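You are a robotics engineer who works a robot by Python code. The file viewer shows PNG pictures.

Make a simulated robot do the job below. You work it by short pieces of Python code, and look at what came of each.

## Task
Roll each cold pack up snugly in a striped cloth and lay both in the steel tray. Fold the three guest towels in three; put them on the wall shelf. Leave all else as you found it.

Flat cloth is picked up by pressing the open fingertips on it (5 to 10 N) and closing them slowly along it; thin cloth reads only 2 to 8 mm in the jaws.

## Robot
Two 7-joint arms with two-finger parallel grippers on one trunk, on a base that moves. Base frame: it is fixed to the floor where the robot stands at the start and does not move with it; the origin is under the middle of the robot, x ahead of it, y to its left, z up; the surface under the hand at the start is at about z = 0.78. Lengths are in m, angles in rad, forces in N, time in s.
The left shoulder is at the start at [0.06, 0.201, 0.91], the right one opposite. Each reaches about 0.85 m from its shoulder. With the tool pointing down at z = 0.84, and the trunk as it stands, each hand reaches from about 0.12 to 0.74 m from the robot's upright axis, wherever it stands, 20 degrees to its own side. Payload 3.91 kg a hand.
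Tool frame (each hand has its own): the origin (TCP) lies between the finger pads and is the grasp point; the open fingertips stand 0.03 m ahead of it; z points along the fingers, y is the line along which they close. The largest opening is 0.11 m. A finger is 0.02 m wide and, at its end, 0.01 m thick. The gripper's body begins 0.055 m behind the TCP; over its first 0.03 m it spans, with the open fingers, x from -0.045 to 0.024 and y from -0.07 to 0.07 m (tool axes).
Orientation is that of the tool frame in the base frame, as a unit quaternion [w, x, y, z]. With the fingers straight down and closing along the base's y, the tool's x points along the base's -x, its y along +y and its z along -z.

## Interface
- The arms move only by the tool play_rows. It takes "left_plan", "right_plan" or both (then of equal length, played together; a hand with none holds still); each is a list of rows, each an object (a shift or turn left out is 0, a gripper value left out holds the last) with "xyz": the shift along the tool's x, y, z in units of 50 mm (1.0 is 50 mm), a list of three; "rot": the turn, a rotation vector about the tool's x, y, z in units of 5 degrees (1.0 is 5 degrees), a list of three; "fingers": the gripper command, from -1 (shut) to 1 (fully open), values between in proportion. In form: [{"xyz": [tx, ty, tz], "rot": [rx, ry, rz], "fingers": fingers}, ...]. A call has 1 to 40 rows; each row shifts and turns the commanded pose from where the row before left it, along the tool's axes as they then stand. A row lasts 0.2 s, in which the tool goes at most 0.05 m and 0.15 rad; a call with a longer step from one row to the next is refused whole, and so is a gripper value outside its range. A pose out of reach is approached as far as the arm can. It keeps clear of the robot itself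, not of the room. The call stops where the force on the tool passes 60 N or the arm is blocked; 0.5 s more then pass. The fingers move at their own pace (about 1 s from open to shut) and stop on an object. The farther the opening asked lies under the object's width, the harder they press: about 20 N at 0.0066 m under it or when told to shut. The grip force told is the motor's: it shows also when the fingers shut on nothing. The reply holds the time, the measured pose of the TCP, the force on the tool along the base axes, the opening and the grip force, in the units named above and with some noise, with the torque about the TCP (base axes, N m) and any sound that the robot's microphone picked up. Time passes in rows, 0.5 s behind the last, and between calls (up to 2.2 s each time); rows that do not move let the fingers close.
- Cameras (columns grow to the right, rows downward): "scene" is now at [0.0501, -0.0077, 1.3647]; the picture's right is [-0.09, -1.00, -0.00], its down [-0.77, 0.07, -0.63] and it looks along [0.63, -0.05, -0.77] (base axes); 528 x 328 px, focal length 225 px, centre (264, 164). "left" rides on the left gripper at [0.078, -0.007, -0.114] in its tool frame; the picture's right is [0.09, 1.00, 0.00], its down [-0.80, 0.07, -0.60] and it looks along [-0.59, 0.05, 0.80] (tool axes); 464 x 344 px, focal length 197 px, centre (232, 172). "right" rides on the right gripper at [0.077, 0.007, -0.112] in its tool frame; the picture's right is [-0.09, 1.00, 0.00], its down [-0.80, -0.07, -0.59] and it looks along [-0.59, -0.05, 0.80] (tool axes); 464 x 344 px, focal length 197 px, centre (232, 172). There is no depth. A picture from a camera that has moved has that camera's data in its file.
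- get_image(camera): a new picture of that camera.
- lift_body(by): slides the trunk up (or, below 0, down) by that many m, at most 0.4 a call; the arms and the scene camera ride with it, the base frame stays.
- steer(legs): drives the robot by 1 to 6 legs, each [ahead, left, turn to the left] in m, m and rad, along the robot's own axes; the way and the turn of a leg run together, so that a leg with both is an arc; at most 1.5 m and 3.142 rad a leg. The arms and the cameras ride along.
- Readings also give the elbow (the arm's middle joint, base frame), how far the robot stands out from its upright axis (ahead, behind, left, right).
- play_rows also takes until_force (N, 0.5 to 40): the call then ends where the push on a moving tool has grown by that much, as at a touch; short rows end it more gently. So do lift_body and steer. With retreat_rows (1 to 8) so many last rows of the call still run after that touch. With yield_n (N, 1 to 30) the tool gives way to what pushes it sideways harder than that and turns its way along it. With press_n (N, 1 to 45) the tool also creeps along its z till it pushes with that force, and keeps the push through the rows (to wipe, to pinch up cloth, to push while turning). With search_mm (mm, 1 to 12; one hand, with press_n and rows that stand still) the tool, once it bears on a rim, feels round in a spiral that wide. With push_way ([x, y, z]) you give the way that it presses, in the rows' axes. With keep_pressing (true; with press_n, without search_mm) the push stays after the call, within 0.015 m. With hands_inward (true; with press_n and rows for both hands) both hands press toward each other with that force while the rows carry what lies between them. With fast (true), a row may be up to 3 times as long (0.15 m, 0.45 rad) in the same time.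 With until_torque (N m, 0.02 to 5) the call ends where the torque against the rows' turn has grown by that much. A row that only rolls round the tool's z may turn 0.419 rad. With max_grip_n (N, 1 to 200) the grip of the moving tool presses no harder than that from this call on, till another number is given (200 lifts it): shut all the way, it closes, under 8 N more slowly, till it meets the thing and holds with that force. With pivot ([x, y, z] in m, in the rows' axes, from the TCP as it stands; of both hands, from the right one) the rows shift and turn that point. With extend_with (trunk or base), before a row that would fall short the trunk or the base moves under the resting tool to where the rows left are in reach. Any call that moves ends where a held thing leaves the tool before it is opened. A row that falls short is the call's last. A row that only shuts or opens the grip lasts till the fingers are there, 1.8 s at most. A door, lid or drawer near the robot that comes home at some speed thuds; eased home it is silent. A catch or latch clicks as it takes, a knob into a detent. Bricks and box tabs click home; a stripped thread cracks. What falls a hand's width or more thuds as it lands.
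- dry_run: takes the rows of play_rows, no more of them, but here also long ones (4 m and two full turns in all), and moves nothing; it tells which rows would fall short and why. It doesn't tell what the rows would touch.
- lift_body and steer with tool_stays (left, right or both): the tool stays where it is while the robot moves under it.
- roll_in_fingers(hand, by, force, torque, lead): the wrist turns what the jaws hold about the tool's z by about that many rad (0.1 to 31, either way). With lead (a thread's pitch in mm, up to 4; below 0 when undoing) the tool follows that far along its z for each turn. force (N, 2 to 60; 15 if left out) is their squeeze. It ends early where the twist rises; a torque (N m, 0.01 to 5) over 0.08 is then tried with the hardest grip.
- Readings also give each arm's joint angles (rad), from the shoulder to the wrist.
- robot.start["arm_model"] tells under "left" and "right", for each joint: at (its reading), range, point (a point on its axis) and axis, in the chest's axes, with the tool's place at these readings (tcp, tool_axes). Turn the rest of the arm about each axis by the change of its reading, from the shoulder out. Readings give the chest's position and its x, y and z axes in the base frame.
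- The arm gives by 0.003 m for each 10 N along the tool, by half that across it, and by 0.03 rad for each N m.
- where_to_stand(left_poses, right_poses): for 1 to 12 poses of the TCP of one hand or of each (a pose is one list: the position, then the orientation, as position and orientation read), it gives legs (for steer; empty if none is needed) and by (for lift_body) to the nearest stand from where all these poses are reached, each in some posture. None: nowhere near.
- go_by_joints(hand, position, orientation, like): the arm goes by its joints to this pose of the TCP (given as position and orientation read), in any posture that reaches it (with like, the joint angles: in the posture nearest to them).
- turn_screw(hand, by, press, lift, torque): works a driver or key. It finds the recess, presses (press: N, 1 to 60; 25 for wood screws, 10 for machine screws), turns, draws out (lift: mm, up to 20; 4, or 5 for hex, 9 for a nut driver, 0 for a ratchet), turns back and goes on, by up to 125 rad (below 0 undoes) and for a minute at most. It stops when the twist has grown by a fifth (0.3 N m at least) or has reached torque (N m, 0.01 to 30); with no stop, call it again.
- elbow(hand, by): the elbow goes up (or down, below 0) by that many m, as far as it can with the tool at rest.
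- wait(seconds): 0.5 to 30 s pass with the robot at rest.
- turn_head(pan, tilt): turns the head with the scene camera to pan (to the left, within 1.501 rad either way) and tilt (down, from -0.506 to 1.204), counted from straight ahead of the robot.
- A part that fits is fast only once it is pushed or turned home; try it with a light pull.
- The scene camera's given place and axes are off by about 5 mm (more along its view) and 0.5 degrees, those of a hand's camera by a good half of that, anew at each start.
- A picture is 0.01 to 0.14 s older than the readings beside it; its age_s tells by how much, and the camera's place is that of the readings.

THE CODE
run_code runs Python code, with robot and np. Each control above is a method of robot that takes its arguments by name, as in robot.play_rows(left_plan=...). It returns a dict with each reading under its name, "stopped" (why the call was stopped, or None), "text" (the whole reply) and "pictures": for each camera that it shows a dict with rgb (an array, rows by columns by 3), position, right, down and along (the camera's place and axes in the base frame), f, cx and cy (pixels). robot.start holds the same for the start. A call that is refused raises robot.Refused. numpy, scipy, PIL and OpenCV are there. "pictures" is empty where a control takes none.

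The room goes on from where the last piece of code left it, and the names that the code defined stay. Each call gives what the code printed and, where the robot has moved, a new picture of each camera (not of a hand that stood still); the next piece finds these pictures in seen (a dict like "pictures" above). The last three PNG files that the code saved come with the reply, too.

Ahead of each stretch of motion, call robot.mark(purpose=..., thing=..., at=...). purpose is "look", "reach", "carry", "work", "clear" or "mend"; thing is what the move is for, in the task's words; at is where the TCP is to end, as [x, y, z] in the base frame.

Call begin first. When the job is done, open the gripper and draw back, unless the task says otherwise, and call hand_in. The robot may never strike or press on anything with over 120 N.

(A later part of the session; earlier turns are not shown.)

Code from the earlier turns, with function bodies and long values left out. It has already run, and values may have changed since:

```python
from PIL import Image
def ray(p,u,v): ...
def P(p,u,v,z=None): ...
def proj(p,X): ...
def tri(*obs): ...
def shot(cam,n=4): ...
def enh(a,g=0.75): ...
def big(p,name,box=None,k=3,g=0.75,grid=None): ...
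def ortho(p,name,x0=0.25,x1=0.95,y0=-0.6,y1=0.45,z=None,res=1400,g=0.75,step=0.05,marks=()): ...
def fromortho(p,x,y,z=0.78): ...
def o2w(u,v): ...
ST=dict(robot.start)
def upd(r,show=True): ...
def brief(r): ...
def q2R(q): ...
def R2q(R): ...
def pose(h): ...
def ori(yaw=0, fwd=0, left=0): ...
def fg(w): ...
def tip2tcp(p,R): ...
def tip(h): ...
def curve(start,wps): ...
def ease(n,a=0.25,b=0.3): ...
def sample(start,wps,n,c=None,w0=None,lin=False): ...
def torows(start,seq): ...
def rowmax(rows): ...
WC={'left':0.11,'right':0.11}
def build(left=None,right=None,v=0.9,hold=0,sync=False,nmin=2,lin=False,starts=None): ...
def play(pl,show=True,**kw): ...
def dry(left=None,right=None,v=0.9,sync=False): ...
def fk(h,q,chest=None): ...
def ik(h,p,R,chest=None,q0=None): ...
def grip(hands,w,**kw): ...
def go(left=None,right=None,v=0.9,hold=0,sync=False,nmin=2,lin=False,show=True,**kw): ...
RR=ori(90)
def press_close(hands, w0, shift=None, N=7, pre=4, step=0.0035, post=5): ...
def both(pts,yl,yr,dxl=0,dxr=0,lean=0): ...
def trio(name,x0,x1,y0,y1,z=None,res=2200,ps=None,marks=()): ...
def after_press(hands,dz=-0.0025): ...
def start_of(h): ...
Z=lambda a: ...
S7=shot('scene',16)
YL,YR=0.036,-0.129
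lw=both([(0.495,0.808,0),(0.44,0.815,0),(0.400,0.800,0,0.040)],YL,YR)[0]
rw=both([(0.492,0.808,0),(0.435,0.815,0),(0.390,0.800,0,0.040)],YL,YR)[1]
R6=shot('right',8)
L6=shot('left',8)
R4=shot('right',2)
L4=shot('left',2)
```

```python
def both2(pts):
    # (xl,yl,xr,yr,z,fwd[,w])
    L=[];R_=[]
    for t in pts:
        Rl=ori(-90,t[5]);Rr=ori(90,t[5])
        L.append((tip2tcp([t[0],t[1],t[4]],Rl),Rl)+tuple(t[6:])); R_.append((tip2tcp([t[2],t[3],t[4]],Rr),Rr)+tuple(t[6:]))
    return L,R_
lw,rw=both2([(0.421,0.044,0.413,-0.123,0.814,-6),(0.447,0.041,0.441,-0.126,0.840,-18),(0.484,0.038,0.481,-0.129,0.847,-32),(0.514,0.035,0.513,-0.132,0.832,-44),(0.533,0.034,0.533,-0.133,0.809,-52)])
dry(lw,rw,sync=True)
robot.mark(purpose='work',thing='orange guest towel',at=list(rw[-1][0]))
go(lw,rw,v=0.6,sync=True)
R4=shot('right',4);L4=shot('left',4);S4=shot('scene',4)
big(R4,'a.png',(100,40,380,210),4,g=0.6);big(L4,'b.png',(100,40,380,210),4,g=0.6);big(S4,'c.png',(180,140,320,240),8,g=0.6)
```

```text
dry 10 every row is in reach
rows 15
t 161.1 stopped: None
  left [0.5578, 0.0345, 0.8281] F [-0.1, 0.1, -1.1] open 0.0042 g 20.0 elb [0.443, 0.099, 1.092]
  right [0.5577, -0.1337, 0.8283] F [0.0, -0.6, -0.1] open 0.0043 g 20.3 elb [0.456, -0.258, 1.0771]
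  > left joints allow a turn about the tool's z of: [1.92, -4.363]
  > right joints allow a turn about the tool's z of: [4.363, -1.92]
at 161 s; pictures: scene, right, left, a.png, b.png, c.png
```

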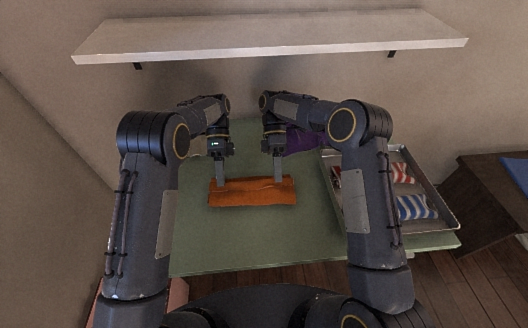

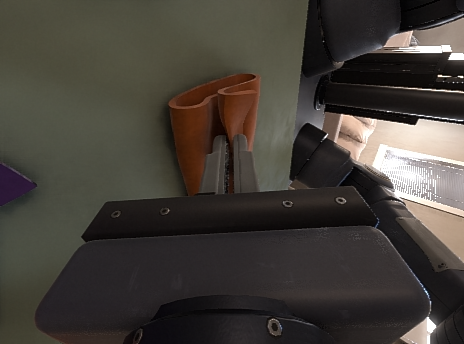

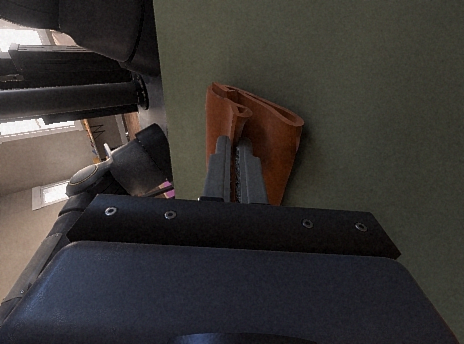

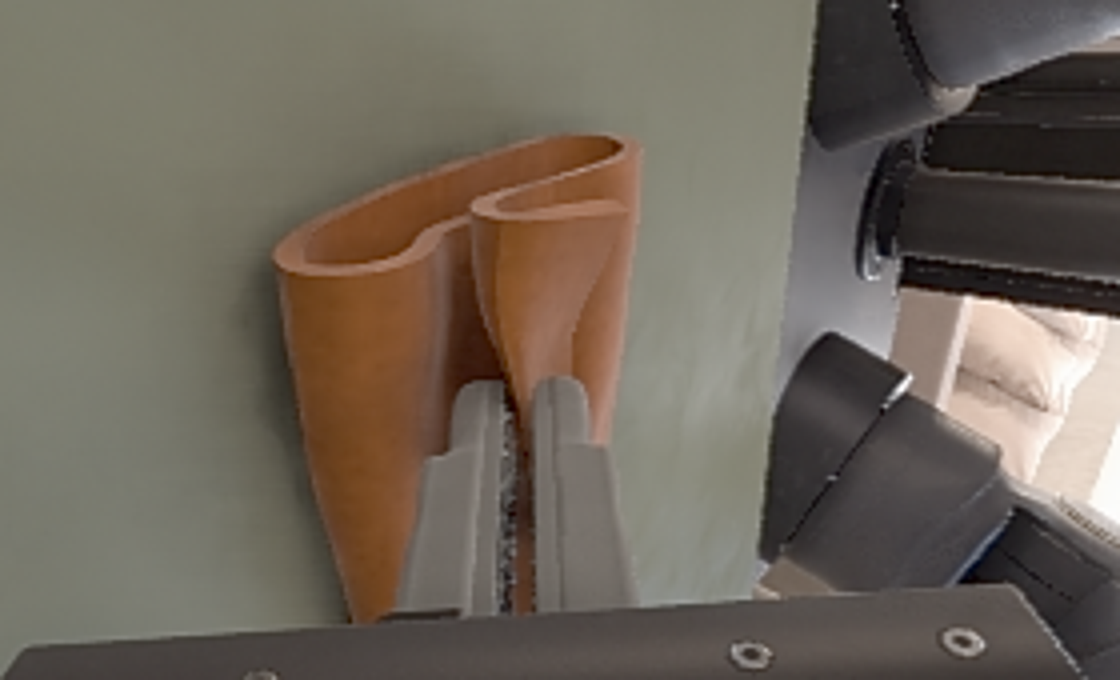

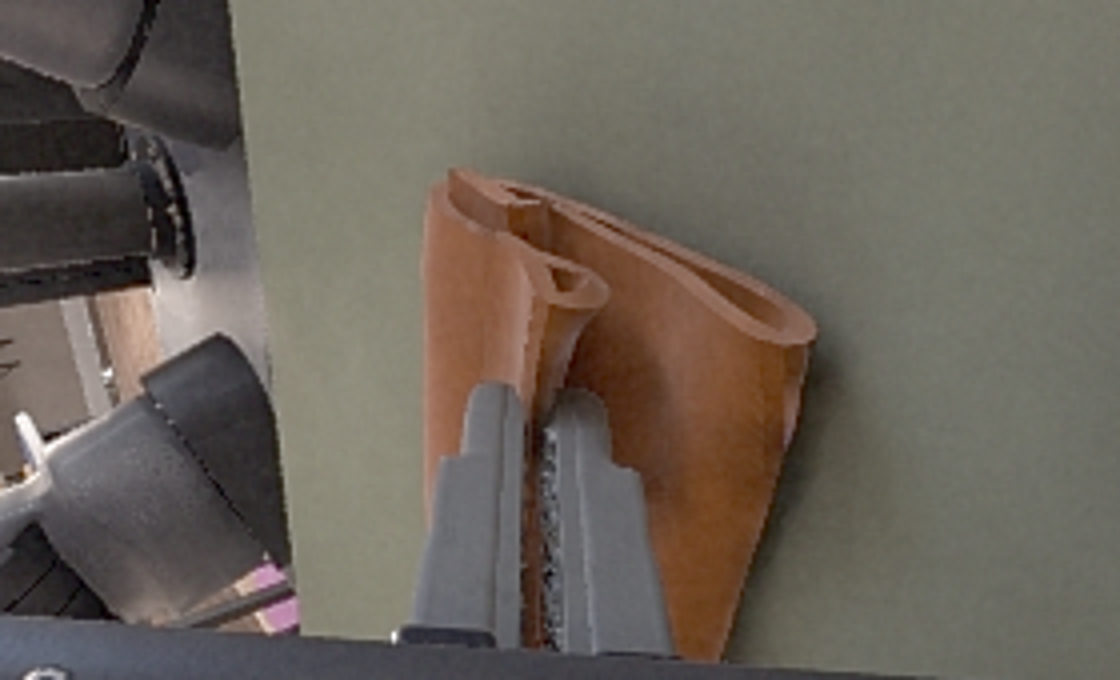

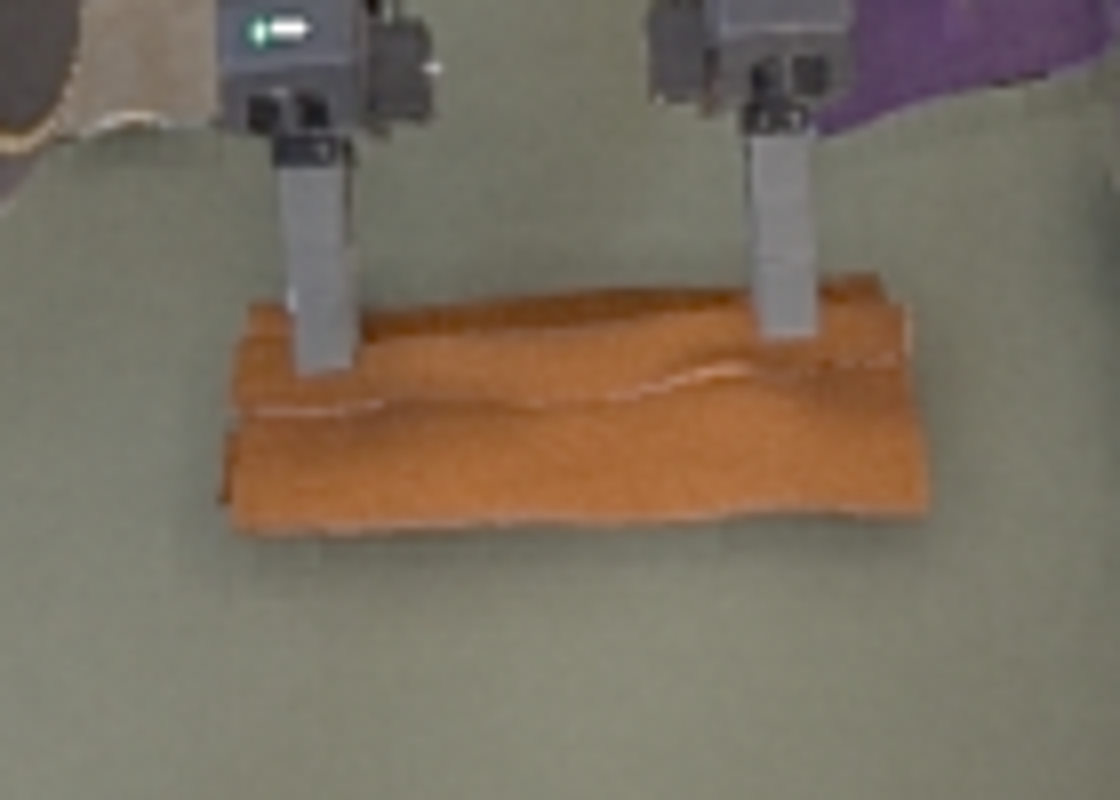

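```python
robot.mark(purpose='clear',thing='orange guest towel',at=[0.59,-0.133,0.86])
lw,rw=both2([(0.523,0.034,0.523,-0.133,0.823,-52,0.04)])
go(lw,rw,nmin=3,hold=1,lin=True,show=False)
R4=shot('right',2);L4=shot('left',2)
lw,rw=both2([(0.553,0.034,0.553,-0.133,0.834,-48),(0.575,0.04,0.575,-0.139,0.85,-35)])
go(lw,rw,v=0.5,sync=True)
R5=shot('right',4);L5=shot('left',4);S4=shot('scene',4)
def pair(name,ps,box,k):
    out=[]
    for p in ps: big(p,'/tmp/t.png',box,k,g=0.6); out.append(np.array(Image.open('/tmp/t.png')))
    Image.fromarray(np.hstack(out)).save(name)
pair('a.png',(L4,R4),(140,40,340,210),4);pair('b.png',(L5,R5),(140,40,340,210),4);big(S4,'c.png',(180,140,320,240),8,g=0.6)
```

```text
rows 6
t 163.6 stopped: None
  left [0.5631, 0.0345, 0.8504] F [0.5, 0.4, -1.0] open 0.0401 g 0.0 elb [0.445, 0.148, 1.095]
  right [0.566, -0.1342, 0.8524] F [-0.1, -0.7, -0.3] open 0.0401 g 0.0 elb [0.444, -0.247, 1.095]
  > left hand out of reach, approached as far as the arm can: row 2 (row 2: joint 6 at its end (1 is at the shoulder); short by 0.012 m and 0.017 rad)
  > right hand out of reach, approached as far as the arm can: row 2 (row 2: joint 6 at its end (1 is at the shoulder); short by 0.008 m and 0.017 rad)
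  > left joints allow a turn about the tool's z of: [1.92, -4.189]
  > right joints allow a turn about the tool's z of: [4.363, -1.92]
at 164 s; pictures: scene, right, left, t.png, b.png, c.png
```

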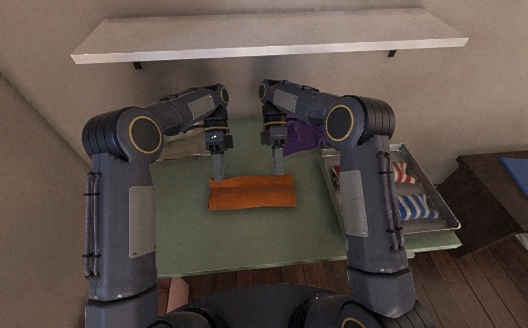

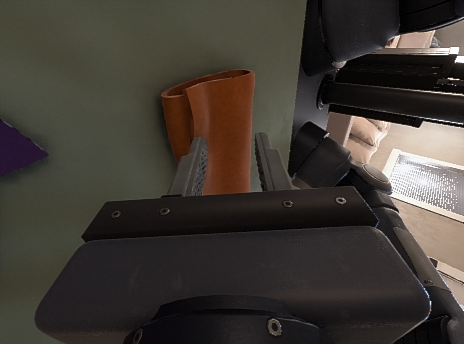

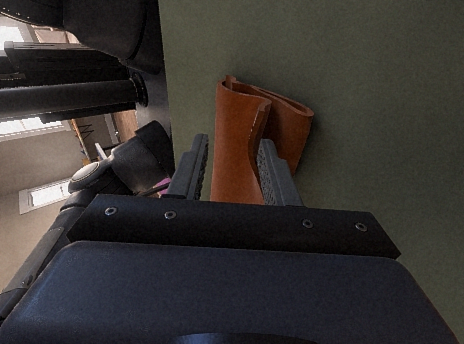

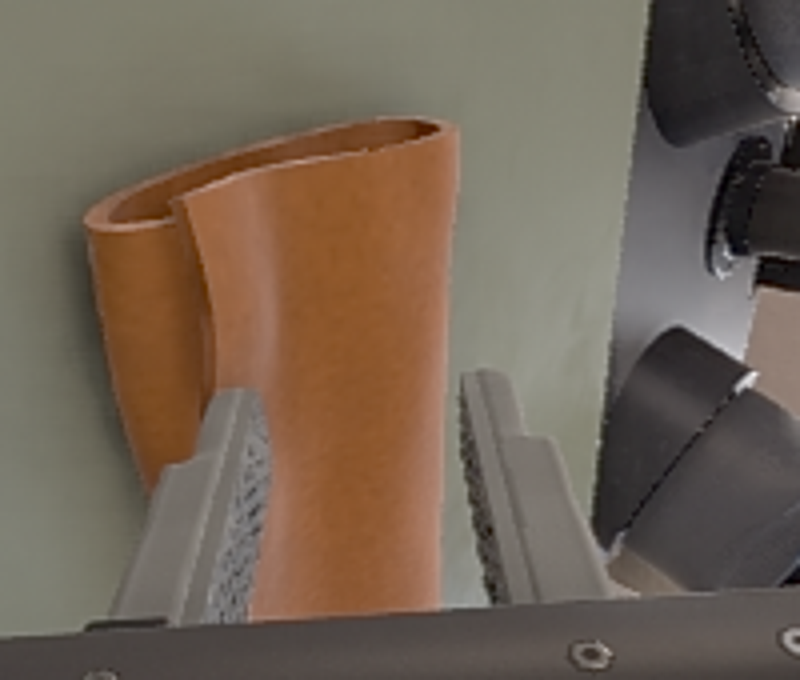

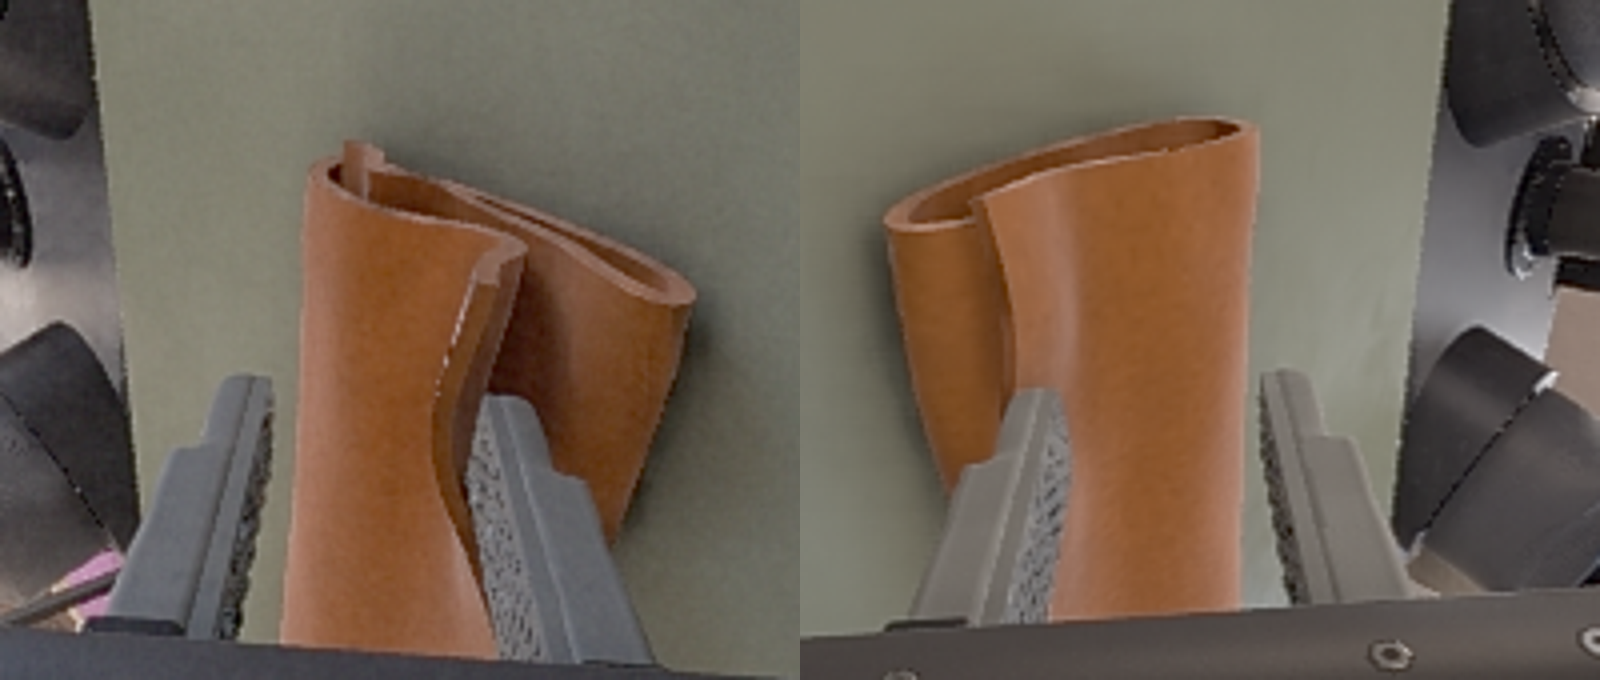

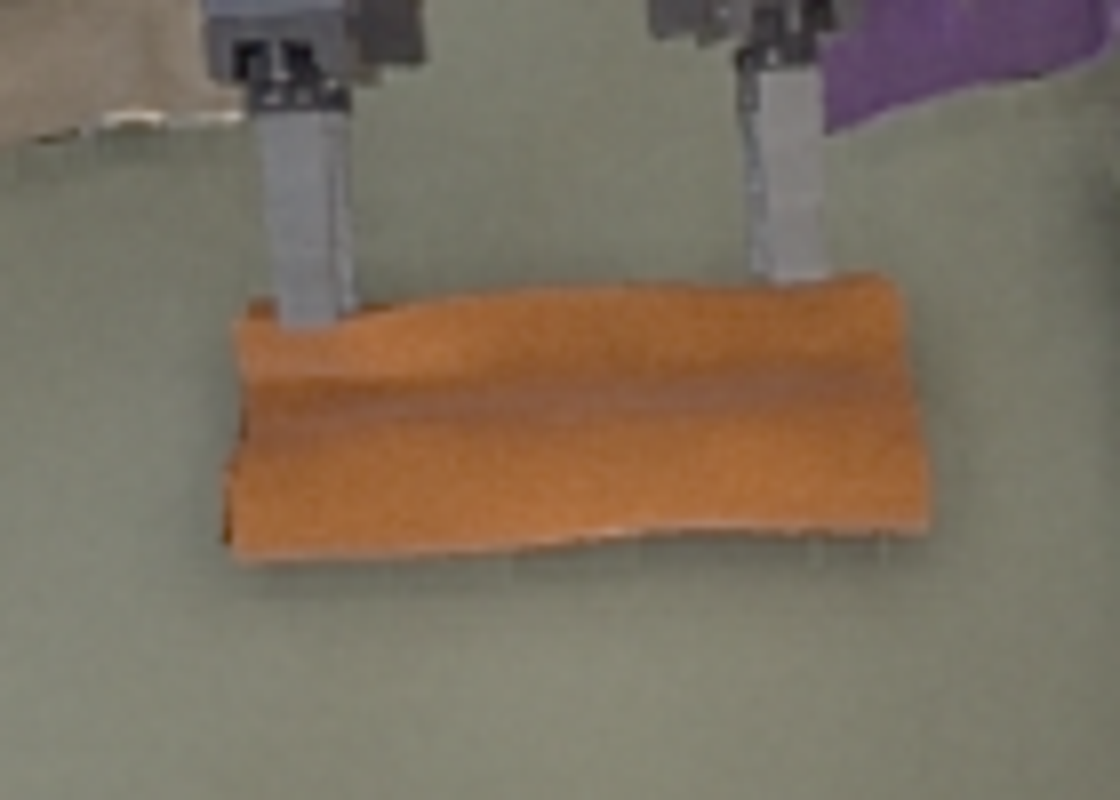

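```python
CMD={'left':None,'right':None}
print(tip('left'),tip('right'))
lw,rw=both([(0.552,0.836,-30,0.046),(0.563,0.826,-10,0.052)],0.027,-0.133)
dry(lw,rw,sync=True)
robot.mark(purpose='reach',thing='folded orange guest towel',at=list(rw[-1][0]))
go(lw,rw,v=0.8,sync=True)
R6=shot('right',4);L6=shot('left',4);S6=shot('scene',6)
trio('a.png',0.42,0.64,-0.21,0.12,z=0.792,res=2200,marks=[tip('left'),tip('right')])
pair('b.png',(L6,R6),(120,40,350,210),3.5)
```

```text
[0.54043566 0.03431367 0.83074567] [ 0.54367426 -0.13401932  0.83236182]
dry 7 every row is in reach
rows 8
t 165.8 stopped: None
  left [0.568, 0.0271, 0.8553] F [0.4, 0.1, 0.1] open 0.0512 g 0.1 elb [0.356, 0.173, 1.186]
  right [0.5682, -0.1325, 0.8559] F [0.0, -0.1, -0.1] open 0.0512 g 0.1 elb [0.354, -0.275, 1.186]
  > left joints allow a turn about the tool's z of: [2.443, -5.061]
  > right joints allow a turn about the tool's z of: [5.061, -2.269]
at 166 s; pictures: scene, right, left, a.png, t.png, b.png
```

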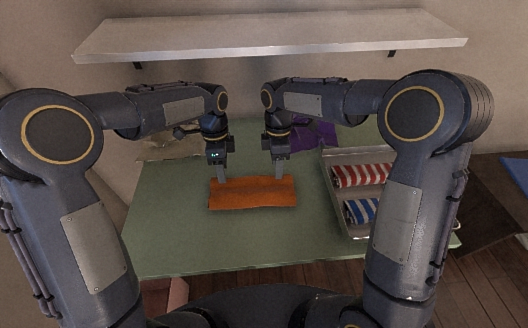

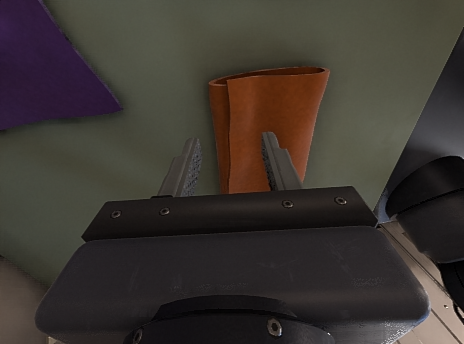

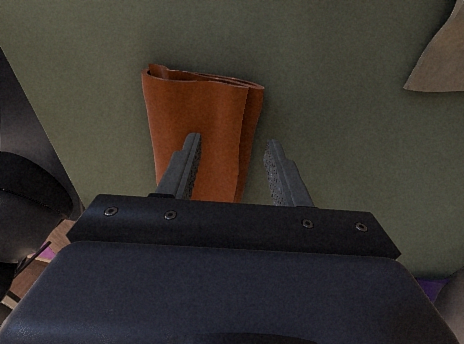

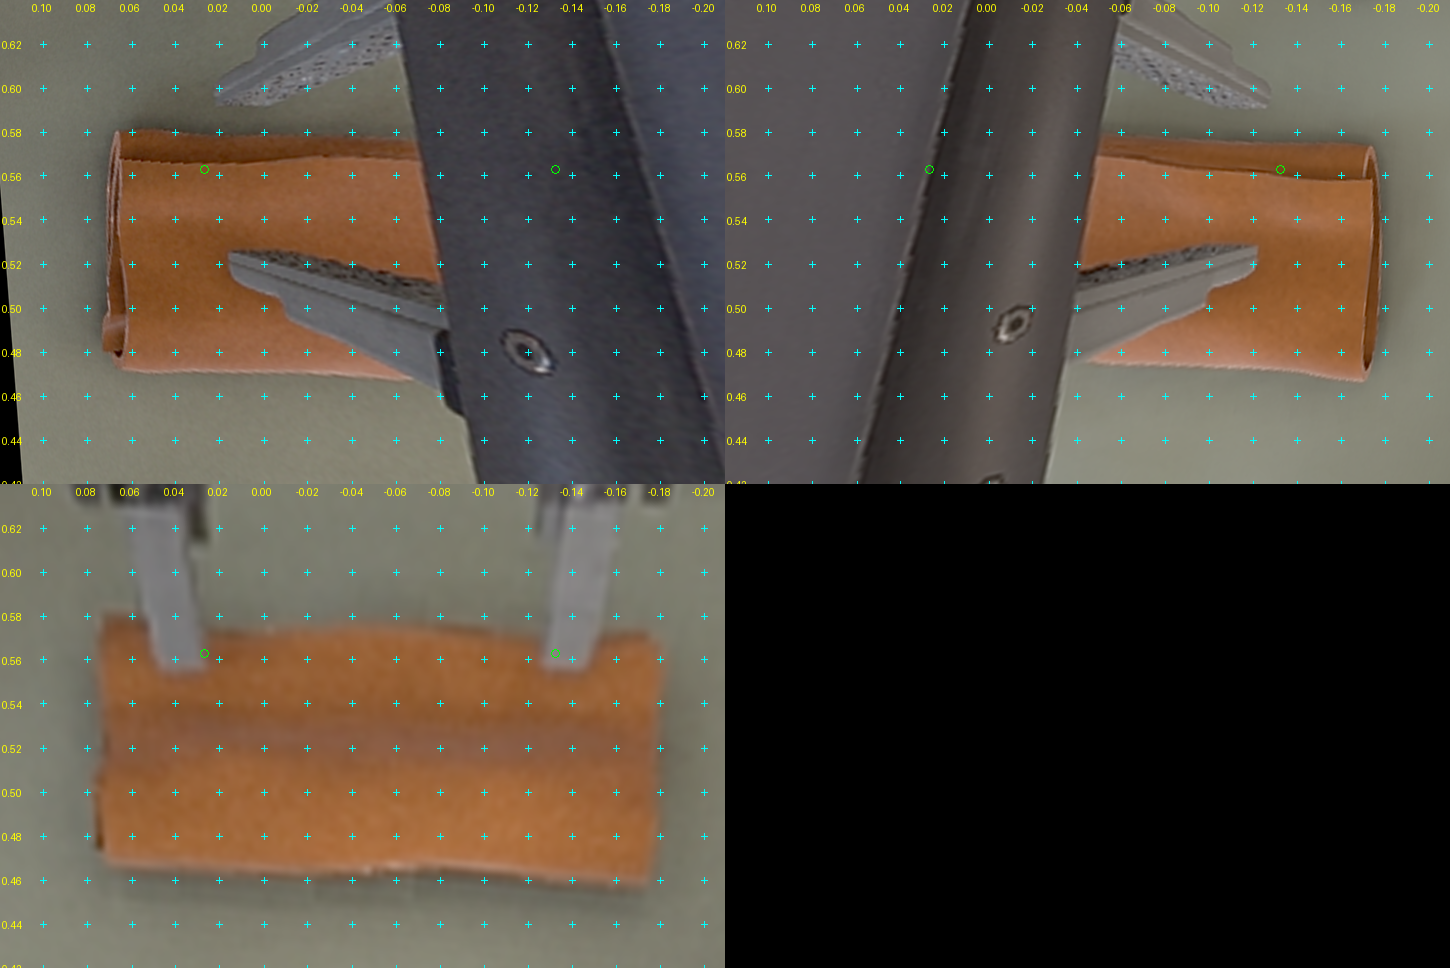

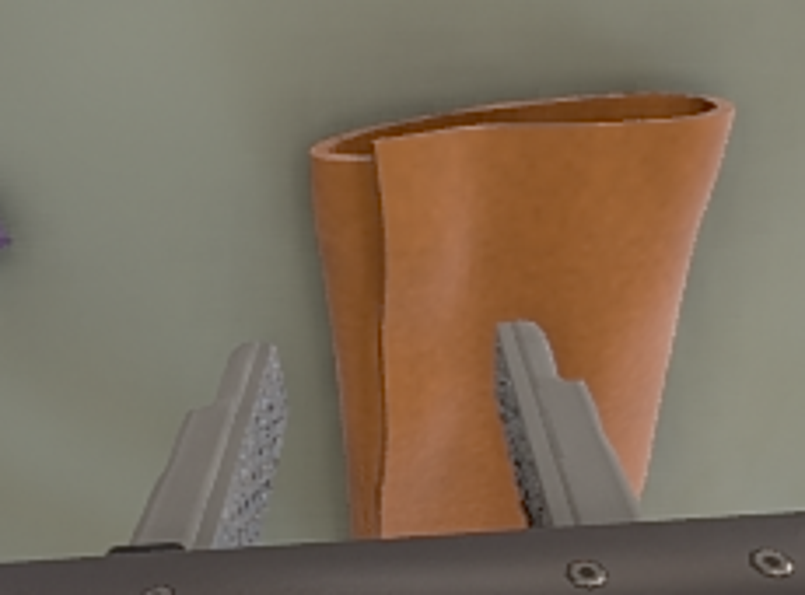

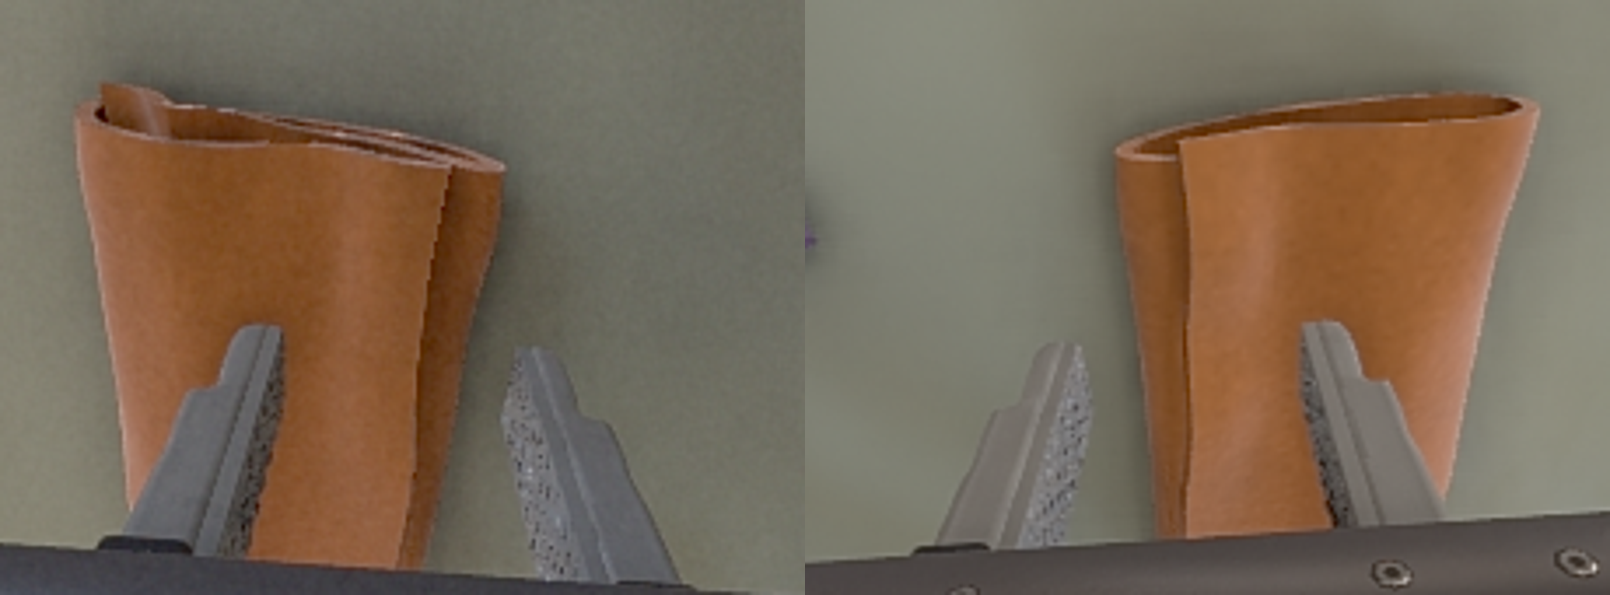

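```python
lw,rw=both([(0.5575,0.7865,-8,0.047)],0.027,-0.133,0.002,-0.002)
robot.mark(purpose='reach',thing='folded orange guest towel',at=list(rw[-1][0]))
go(lw,rw,v=0.3,sync=True,hold=1)
lw,rw=both([(0.5435,0.7868,-8,0.012)],0.027,-0.133,0.002,-0.002)
robot.mark(purpose='work',thing='folded orange guest towel',at=list(rw[-1][0]))
go(lw,rw,nmin=8,lin=True,show=False,max_grip_n=12)
r=upd(robot.play_rows(left_plan=[{'fingers':-1}],right_plan=[{'fingers':-1}])); WC['left']=WC['right']=0.0
R6=shot('right',4);L6=shot('left',4);S6=shot('scene',4)
pair('b.png',(L6,R6),(140,50,330,210),4);big(S6,'c.png',(180,140,320,240),8,g=0.6)
```

```text
rows 5
t 167.2 stopped: None
  left [0.5641, 0.027, 0.8172] F [0.6, -0.6, 2.8] open 0.0482 g 0.0 elb [0.3629, 0.17, 1.181]
  right [0.5599, -0.1333, 0.8167] F [0.1, 0.3, 2.2] open 0.0482 g 0.0 elb [0.36, -0.274, 1.182]
  > left joints allow a turn about the tool's z of: [2.443, -5.061]
  > right joints allow a turn about the tool's z of: [5.061, -2.443]
t 170.1 stopped: None
  left [0.5497, 0.0262, 0.8182] F [1.4, 0.2, 7.0] open 0.0097 g 11.2 elb [0.354, 0.172, 1.187]
  right [0.5456, -0.1329, 0.8177] F [0.3, 0.1, 6.1] open 0.0093 g 12.3 elb [0.352, -0.278, 1.188]
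  > left joints allow a turn about the tool's z of: [2.443, -5.061]
  > right joints allow a turn about the tool's z of: [5.061, -2.443]
at 170 s; pictures: scene, right, left, t.png, b.png, c.png
```

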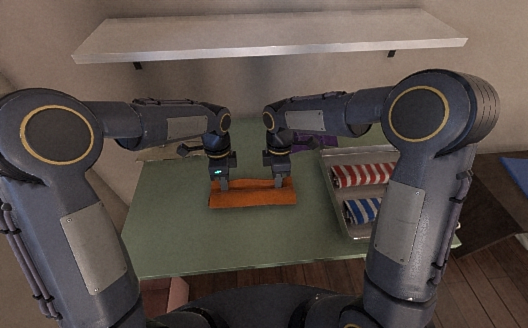

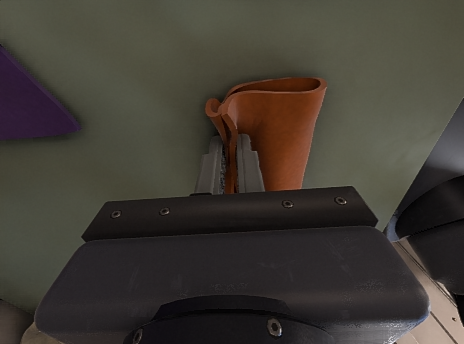

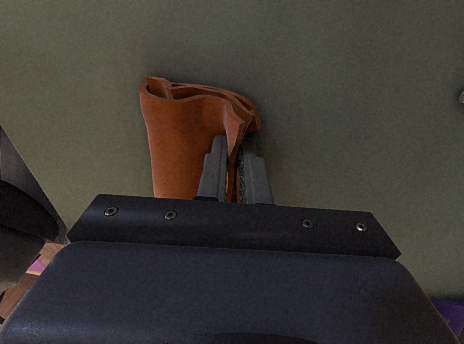

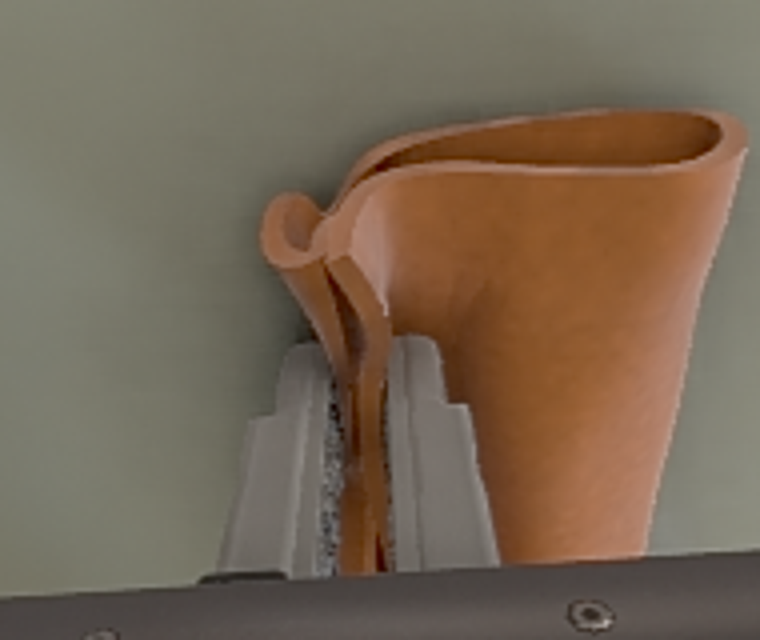

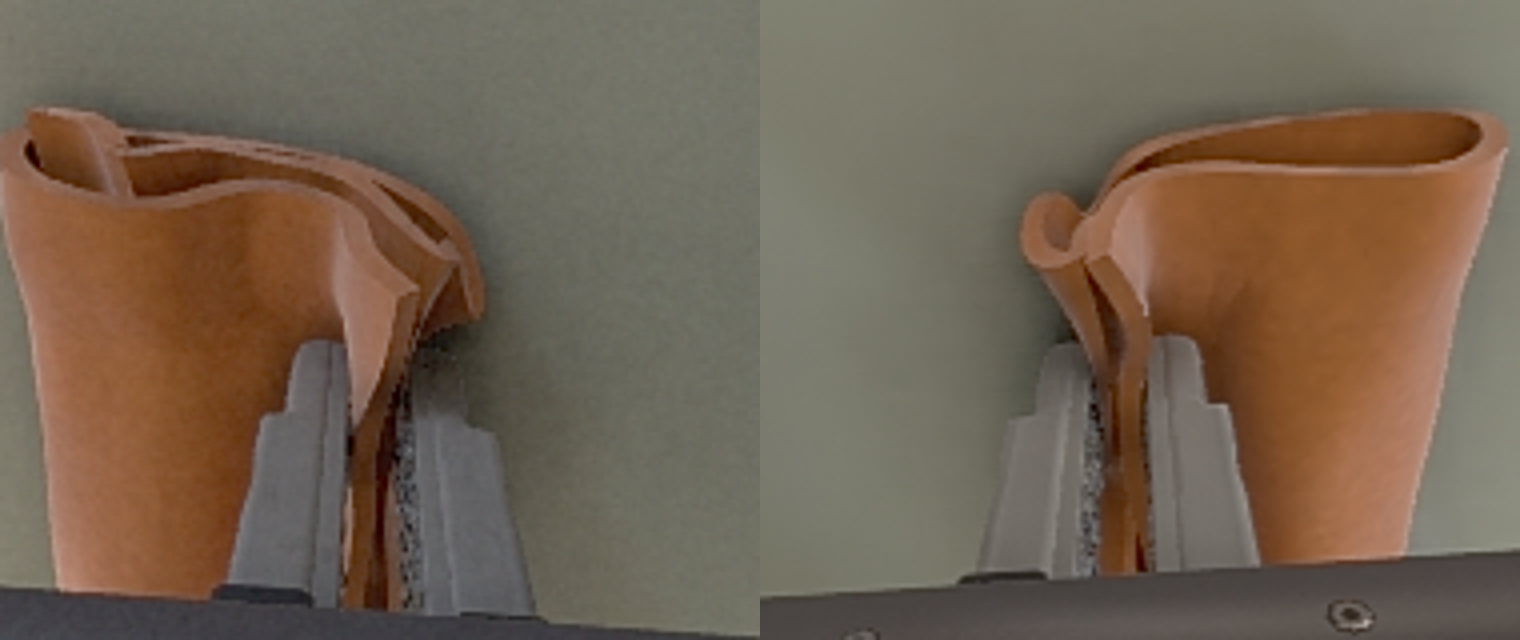

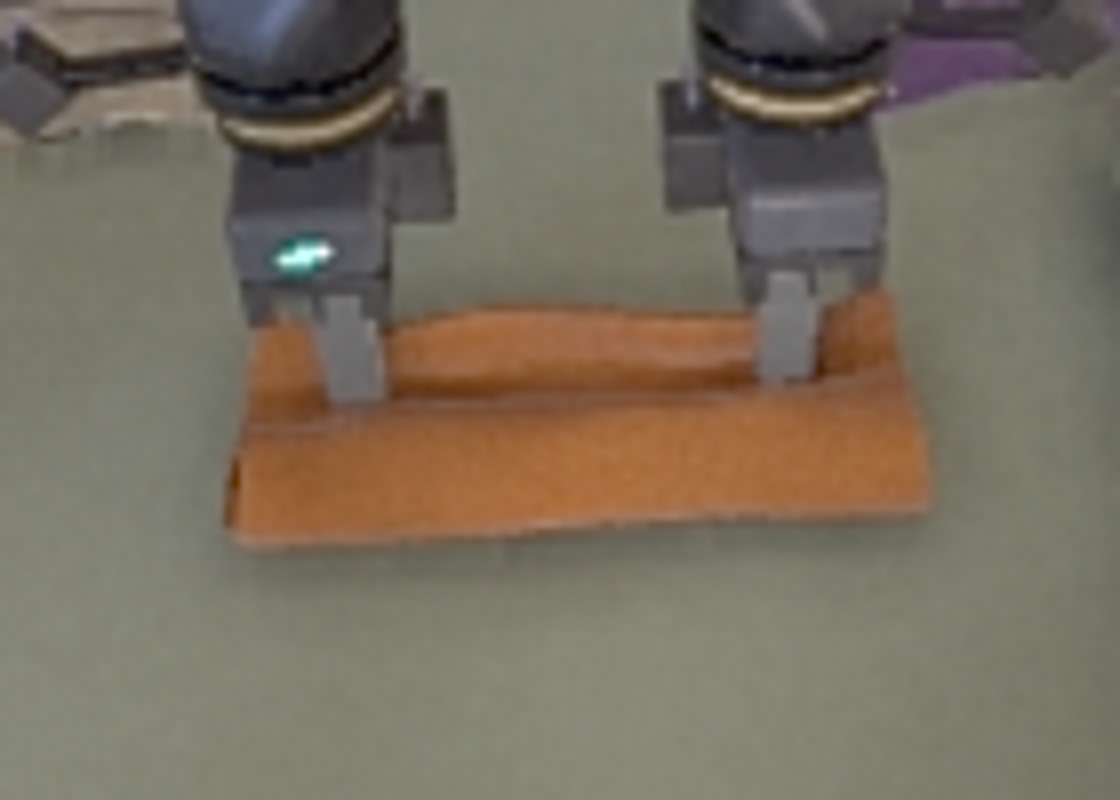

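```python
after_press(['left','right'],-0.0015)
robot.mark(purpose='carry',thing='folded orange guest towel',at=[0.53,-0.18,1.0])
lw=both([(0.540,0.83,-4)],0.0265,-0.133,0.002,-0.002)[0]+both([(0.535,0.97,12)],-0.02,-0.1795)[0]
rw=both([(0.540,0.83,-4)],0.0265,-0.133,0.002,-0.002)[1]+both([(0.535,0.97,12)],-0.02,-0.1795)[1]
go(lw,rw,v=0.7,sync=True)
print(ST['trunk travel left (down, up)'])
robot.mark(purpose='carry',thing='folded orange guest towel',at=[0.53,-0.18,1.23])
upd(robot.lift_body(by=0.23)); CMD={'left':None,'right':None}
R6=shot('right',4);L6=shot('left',4);S8=shot('scene',6)
pair('b.png',(L6,R6),(140,30,330,210),4);big(S8,'c.png',None,3,g=0.6,grid=20)
```

```text
rows 8
t 172.6 stopped: None
  left [0.5289, -0.02, 0.999] F [0.5, -0.5, 0.7] open 0.0081 g 11.6 elb [0.258, 0.192, 1.231]
  right [0.5282, -0.1795, 0.9986] F [0.1, 0.5, -0.5] open 0.009 g 11.1 elb [0.218, -0.338, 1.231]
  > left joints allow a turn about the tool's z of: [2.269, -5.061]
  > right joints allow a turn about the tool's z of: [4.014, -2.094]
[-0.354, 0.236]
t 176.2 stopped: None
  left [0.5291, -0.0203, 1.2275] F [0.0, -0.6, 0.9] open 0.0081 g 12.0 elb [0.257, 0.19, 1.462]
  right [0.5288, -0.1794, 1.2279] F [-0.1, 0.1, -0.7] open 0.009 g 10.9 elb [0.218, -0.336, 1.462]
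at 177 s; pictures: scene, right, left, t.png, b.png, c.png
```

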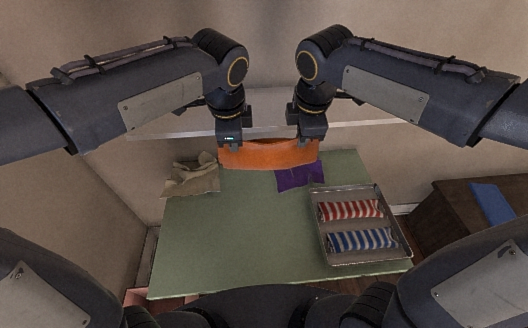

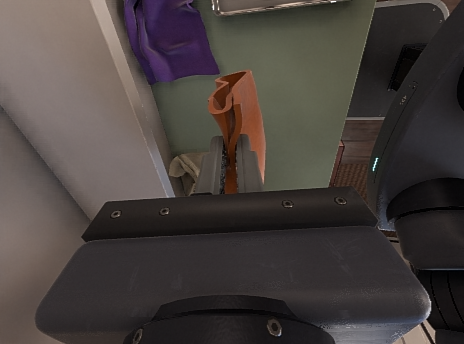

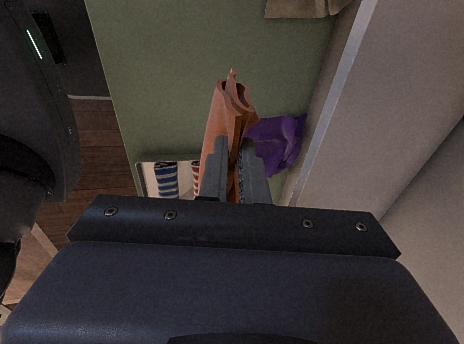

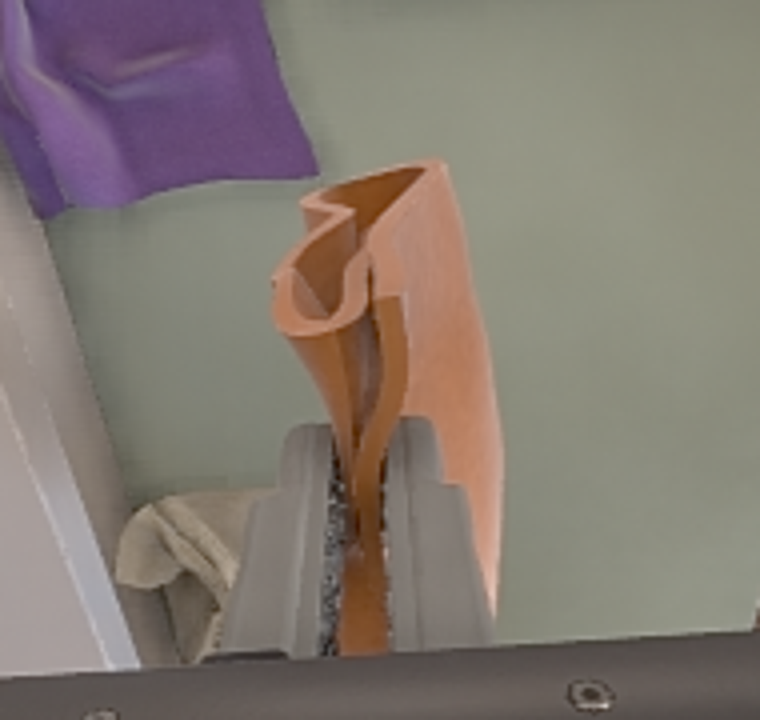

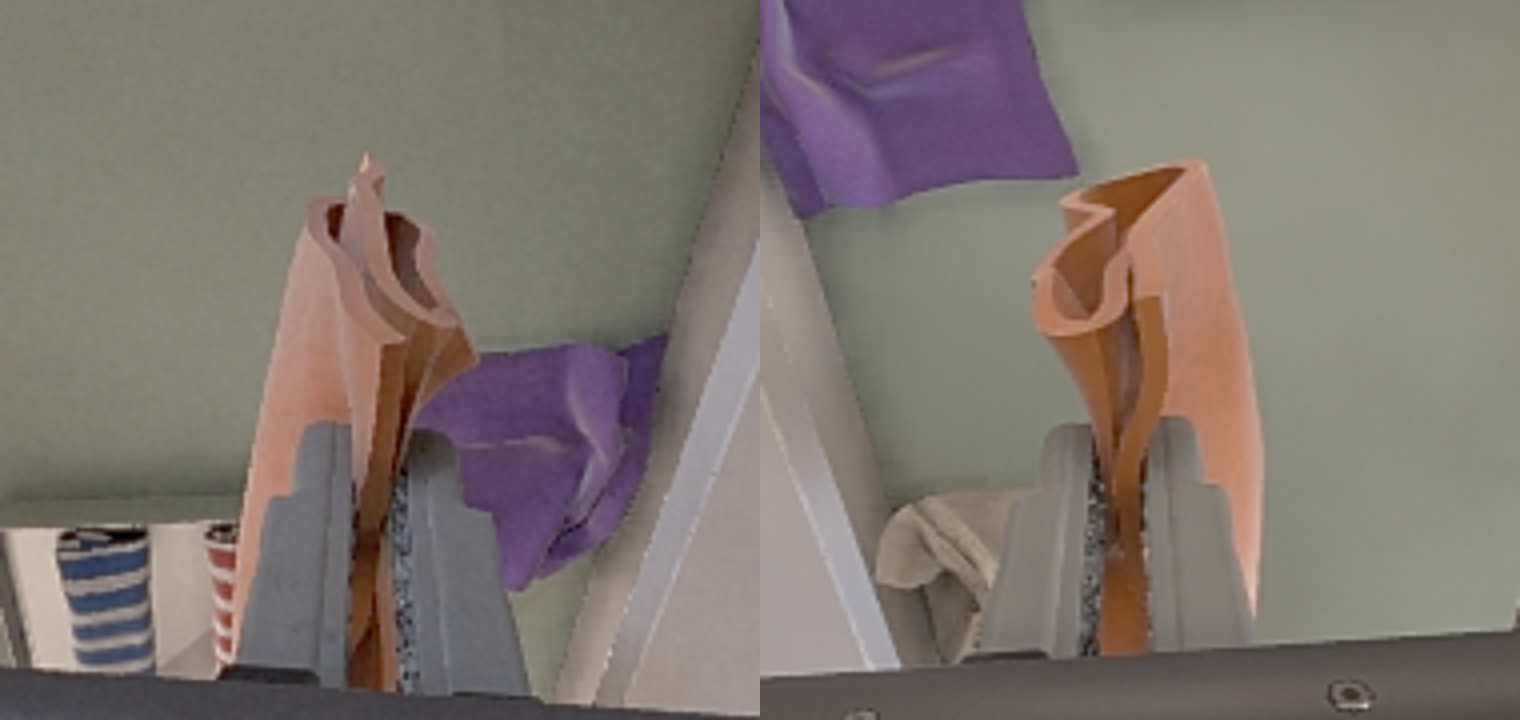

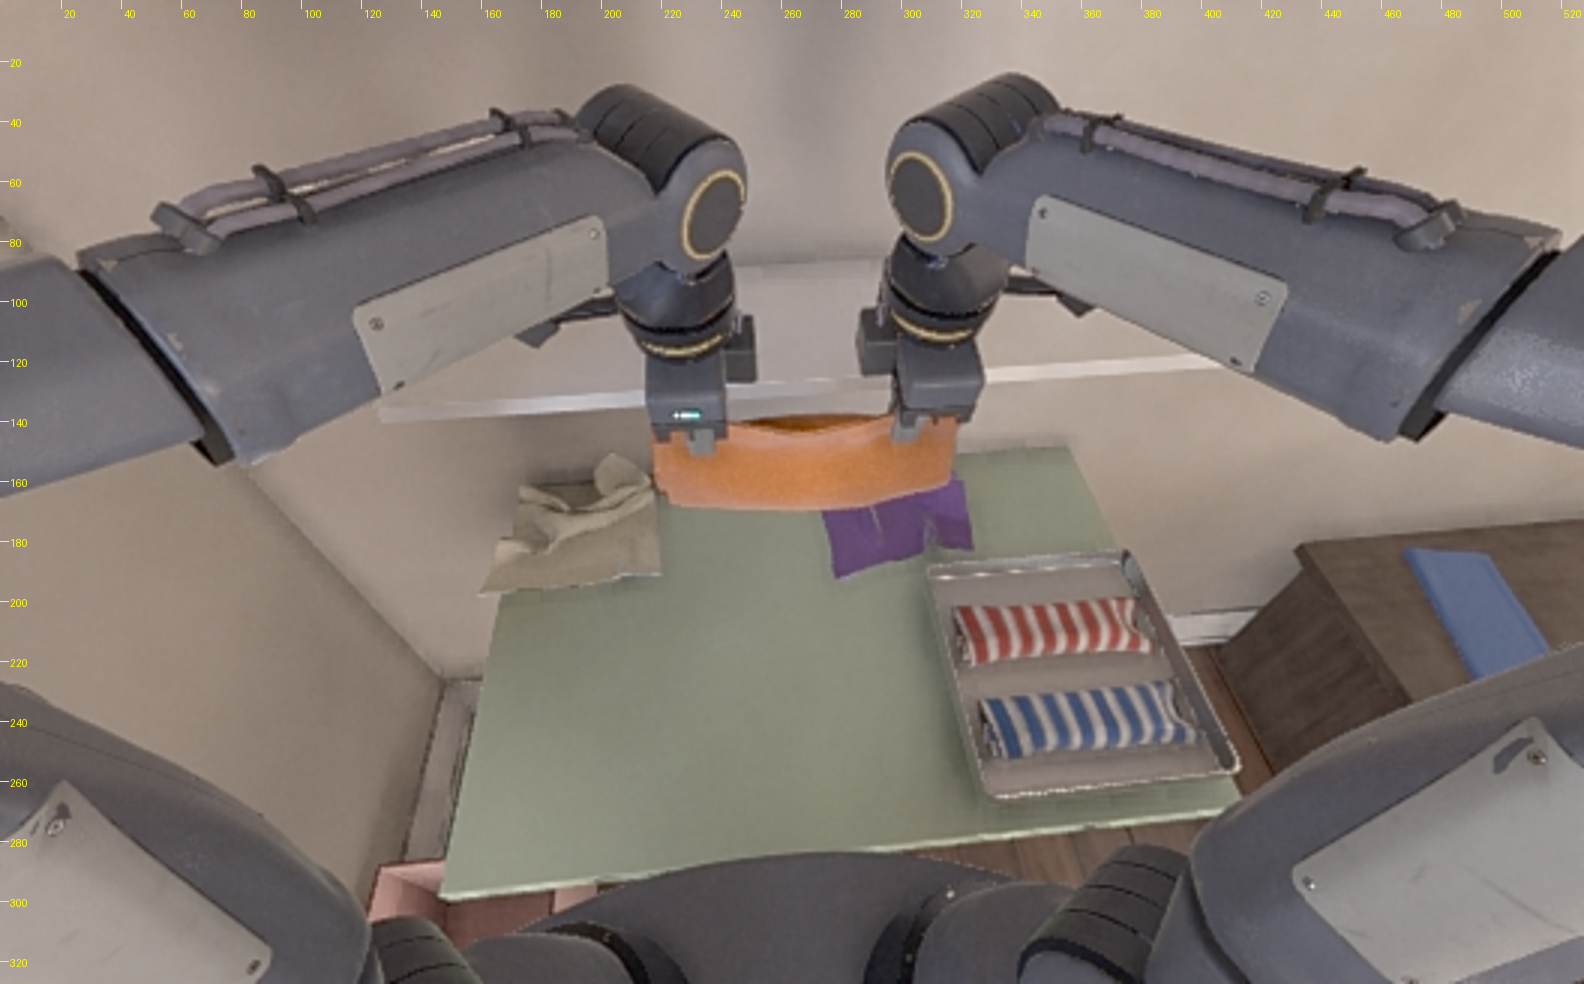

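```python
big(S7,'a.png',(60,10,160,80),10,grid=10);big(S8,'b.png',(110,105,210,175),10,grid=10)
print(tri((S7,70.5,54.5),(S8,125.3,135.3)))
for z in(1.135,1.14,1.145,1.15):
    print(z,P(S7,290,45.2,z).round(3),P(S8,270,126.6,z).round(3),P(S8,270,87.5,z).round(3),P(R6,121,45,z).round(3),P(L6,360,45,z).round(3))
print(tri((S8,316,160),(R6,250,71)))
```

```text
(array([0.65470761, 0.29781506, 1.14866708]), [array([ 1.1, -0.3]), array([-0.7,  0.3])])
1.135 [ 0.689 -0.165  1.135] [ 0.672 -0.121  1.135] [ 0.884 -0.144  1.135] [ 0.653 -0.251  1.135] [0.672 0.054 1.135]
1.14 [ 0.677 -0.162  1.14 ] [ 0.666 -0.121  1.14 ] [ 0.876 -0.143  1.14 ] [ 0.65  -0.252  1.14 ] [0.668 0.054 1.14 ]
1.145 [ 0.665 -0.16   1.145] [ 0.66  -0.12   1.145] [ 0.868 -0.142  1.145] [ 0.646 -0.252  1.145] [0.664 0.054 1.145]
1.15 [ 0.654 -0.158  1.15 ] [ 0.655 -0.119  1.15 ] [ 0.86  -0.141  1.15 ] [ 0.642 -0.252  1.15 ] [0.659 0.054 1.15 ]
(array([ 0.52443282, -0.22512094,  1.14228834]), [array([-1. , -0.6]), array([ 2.1, -3.2])])
at 177 s; pictures: a.png, b.png
```

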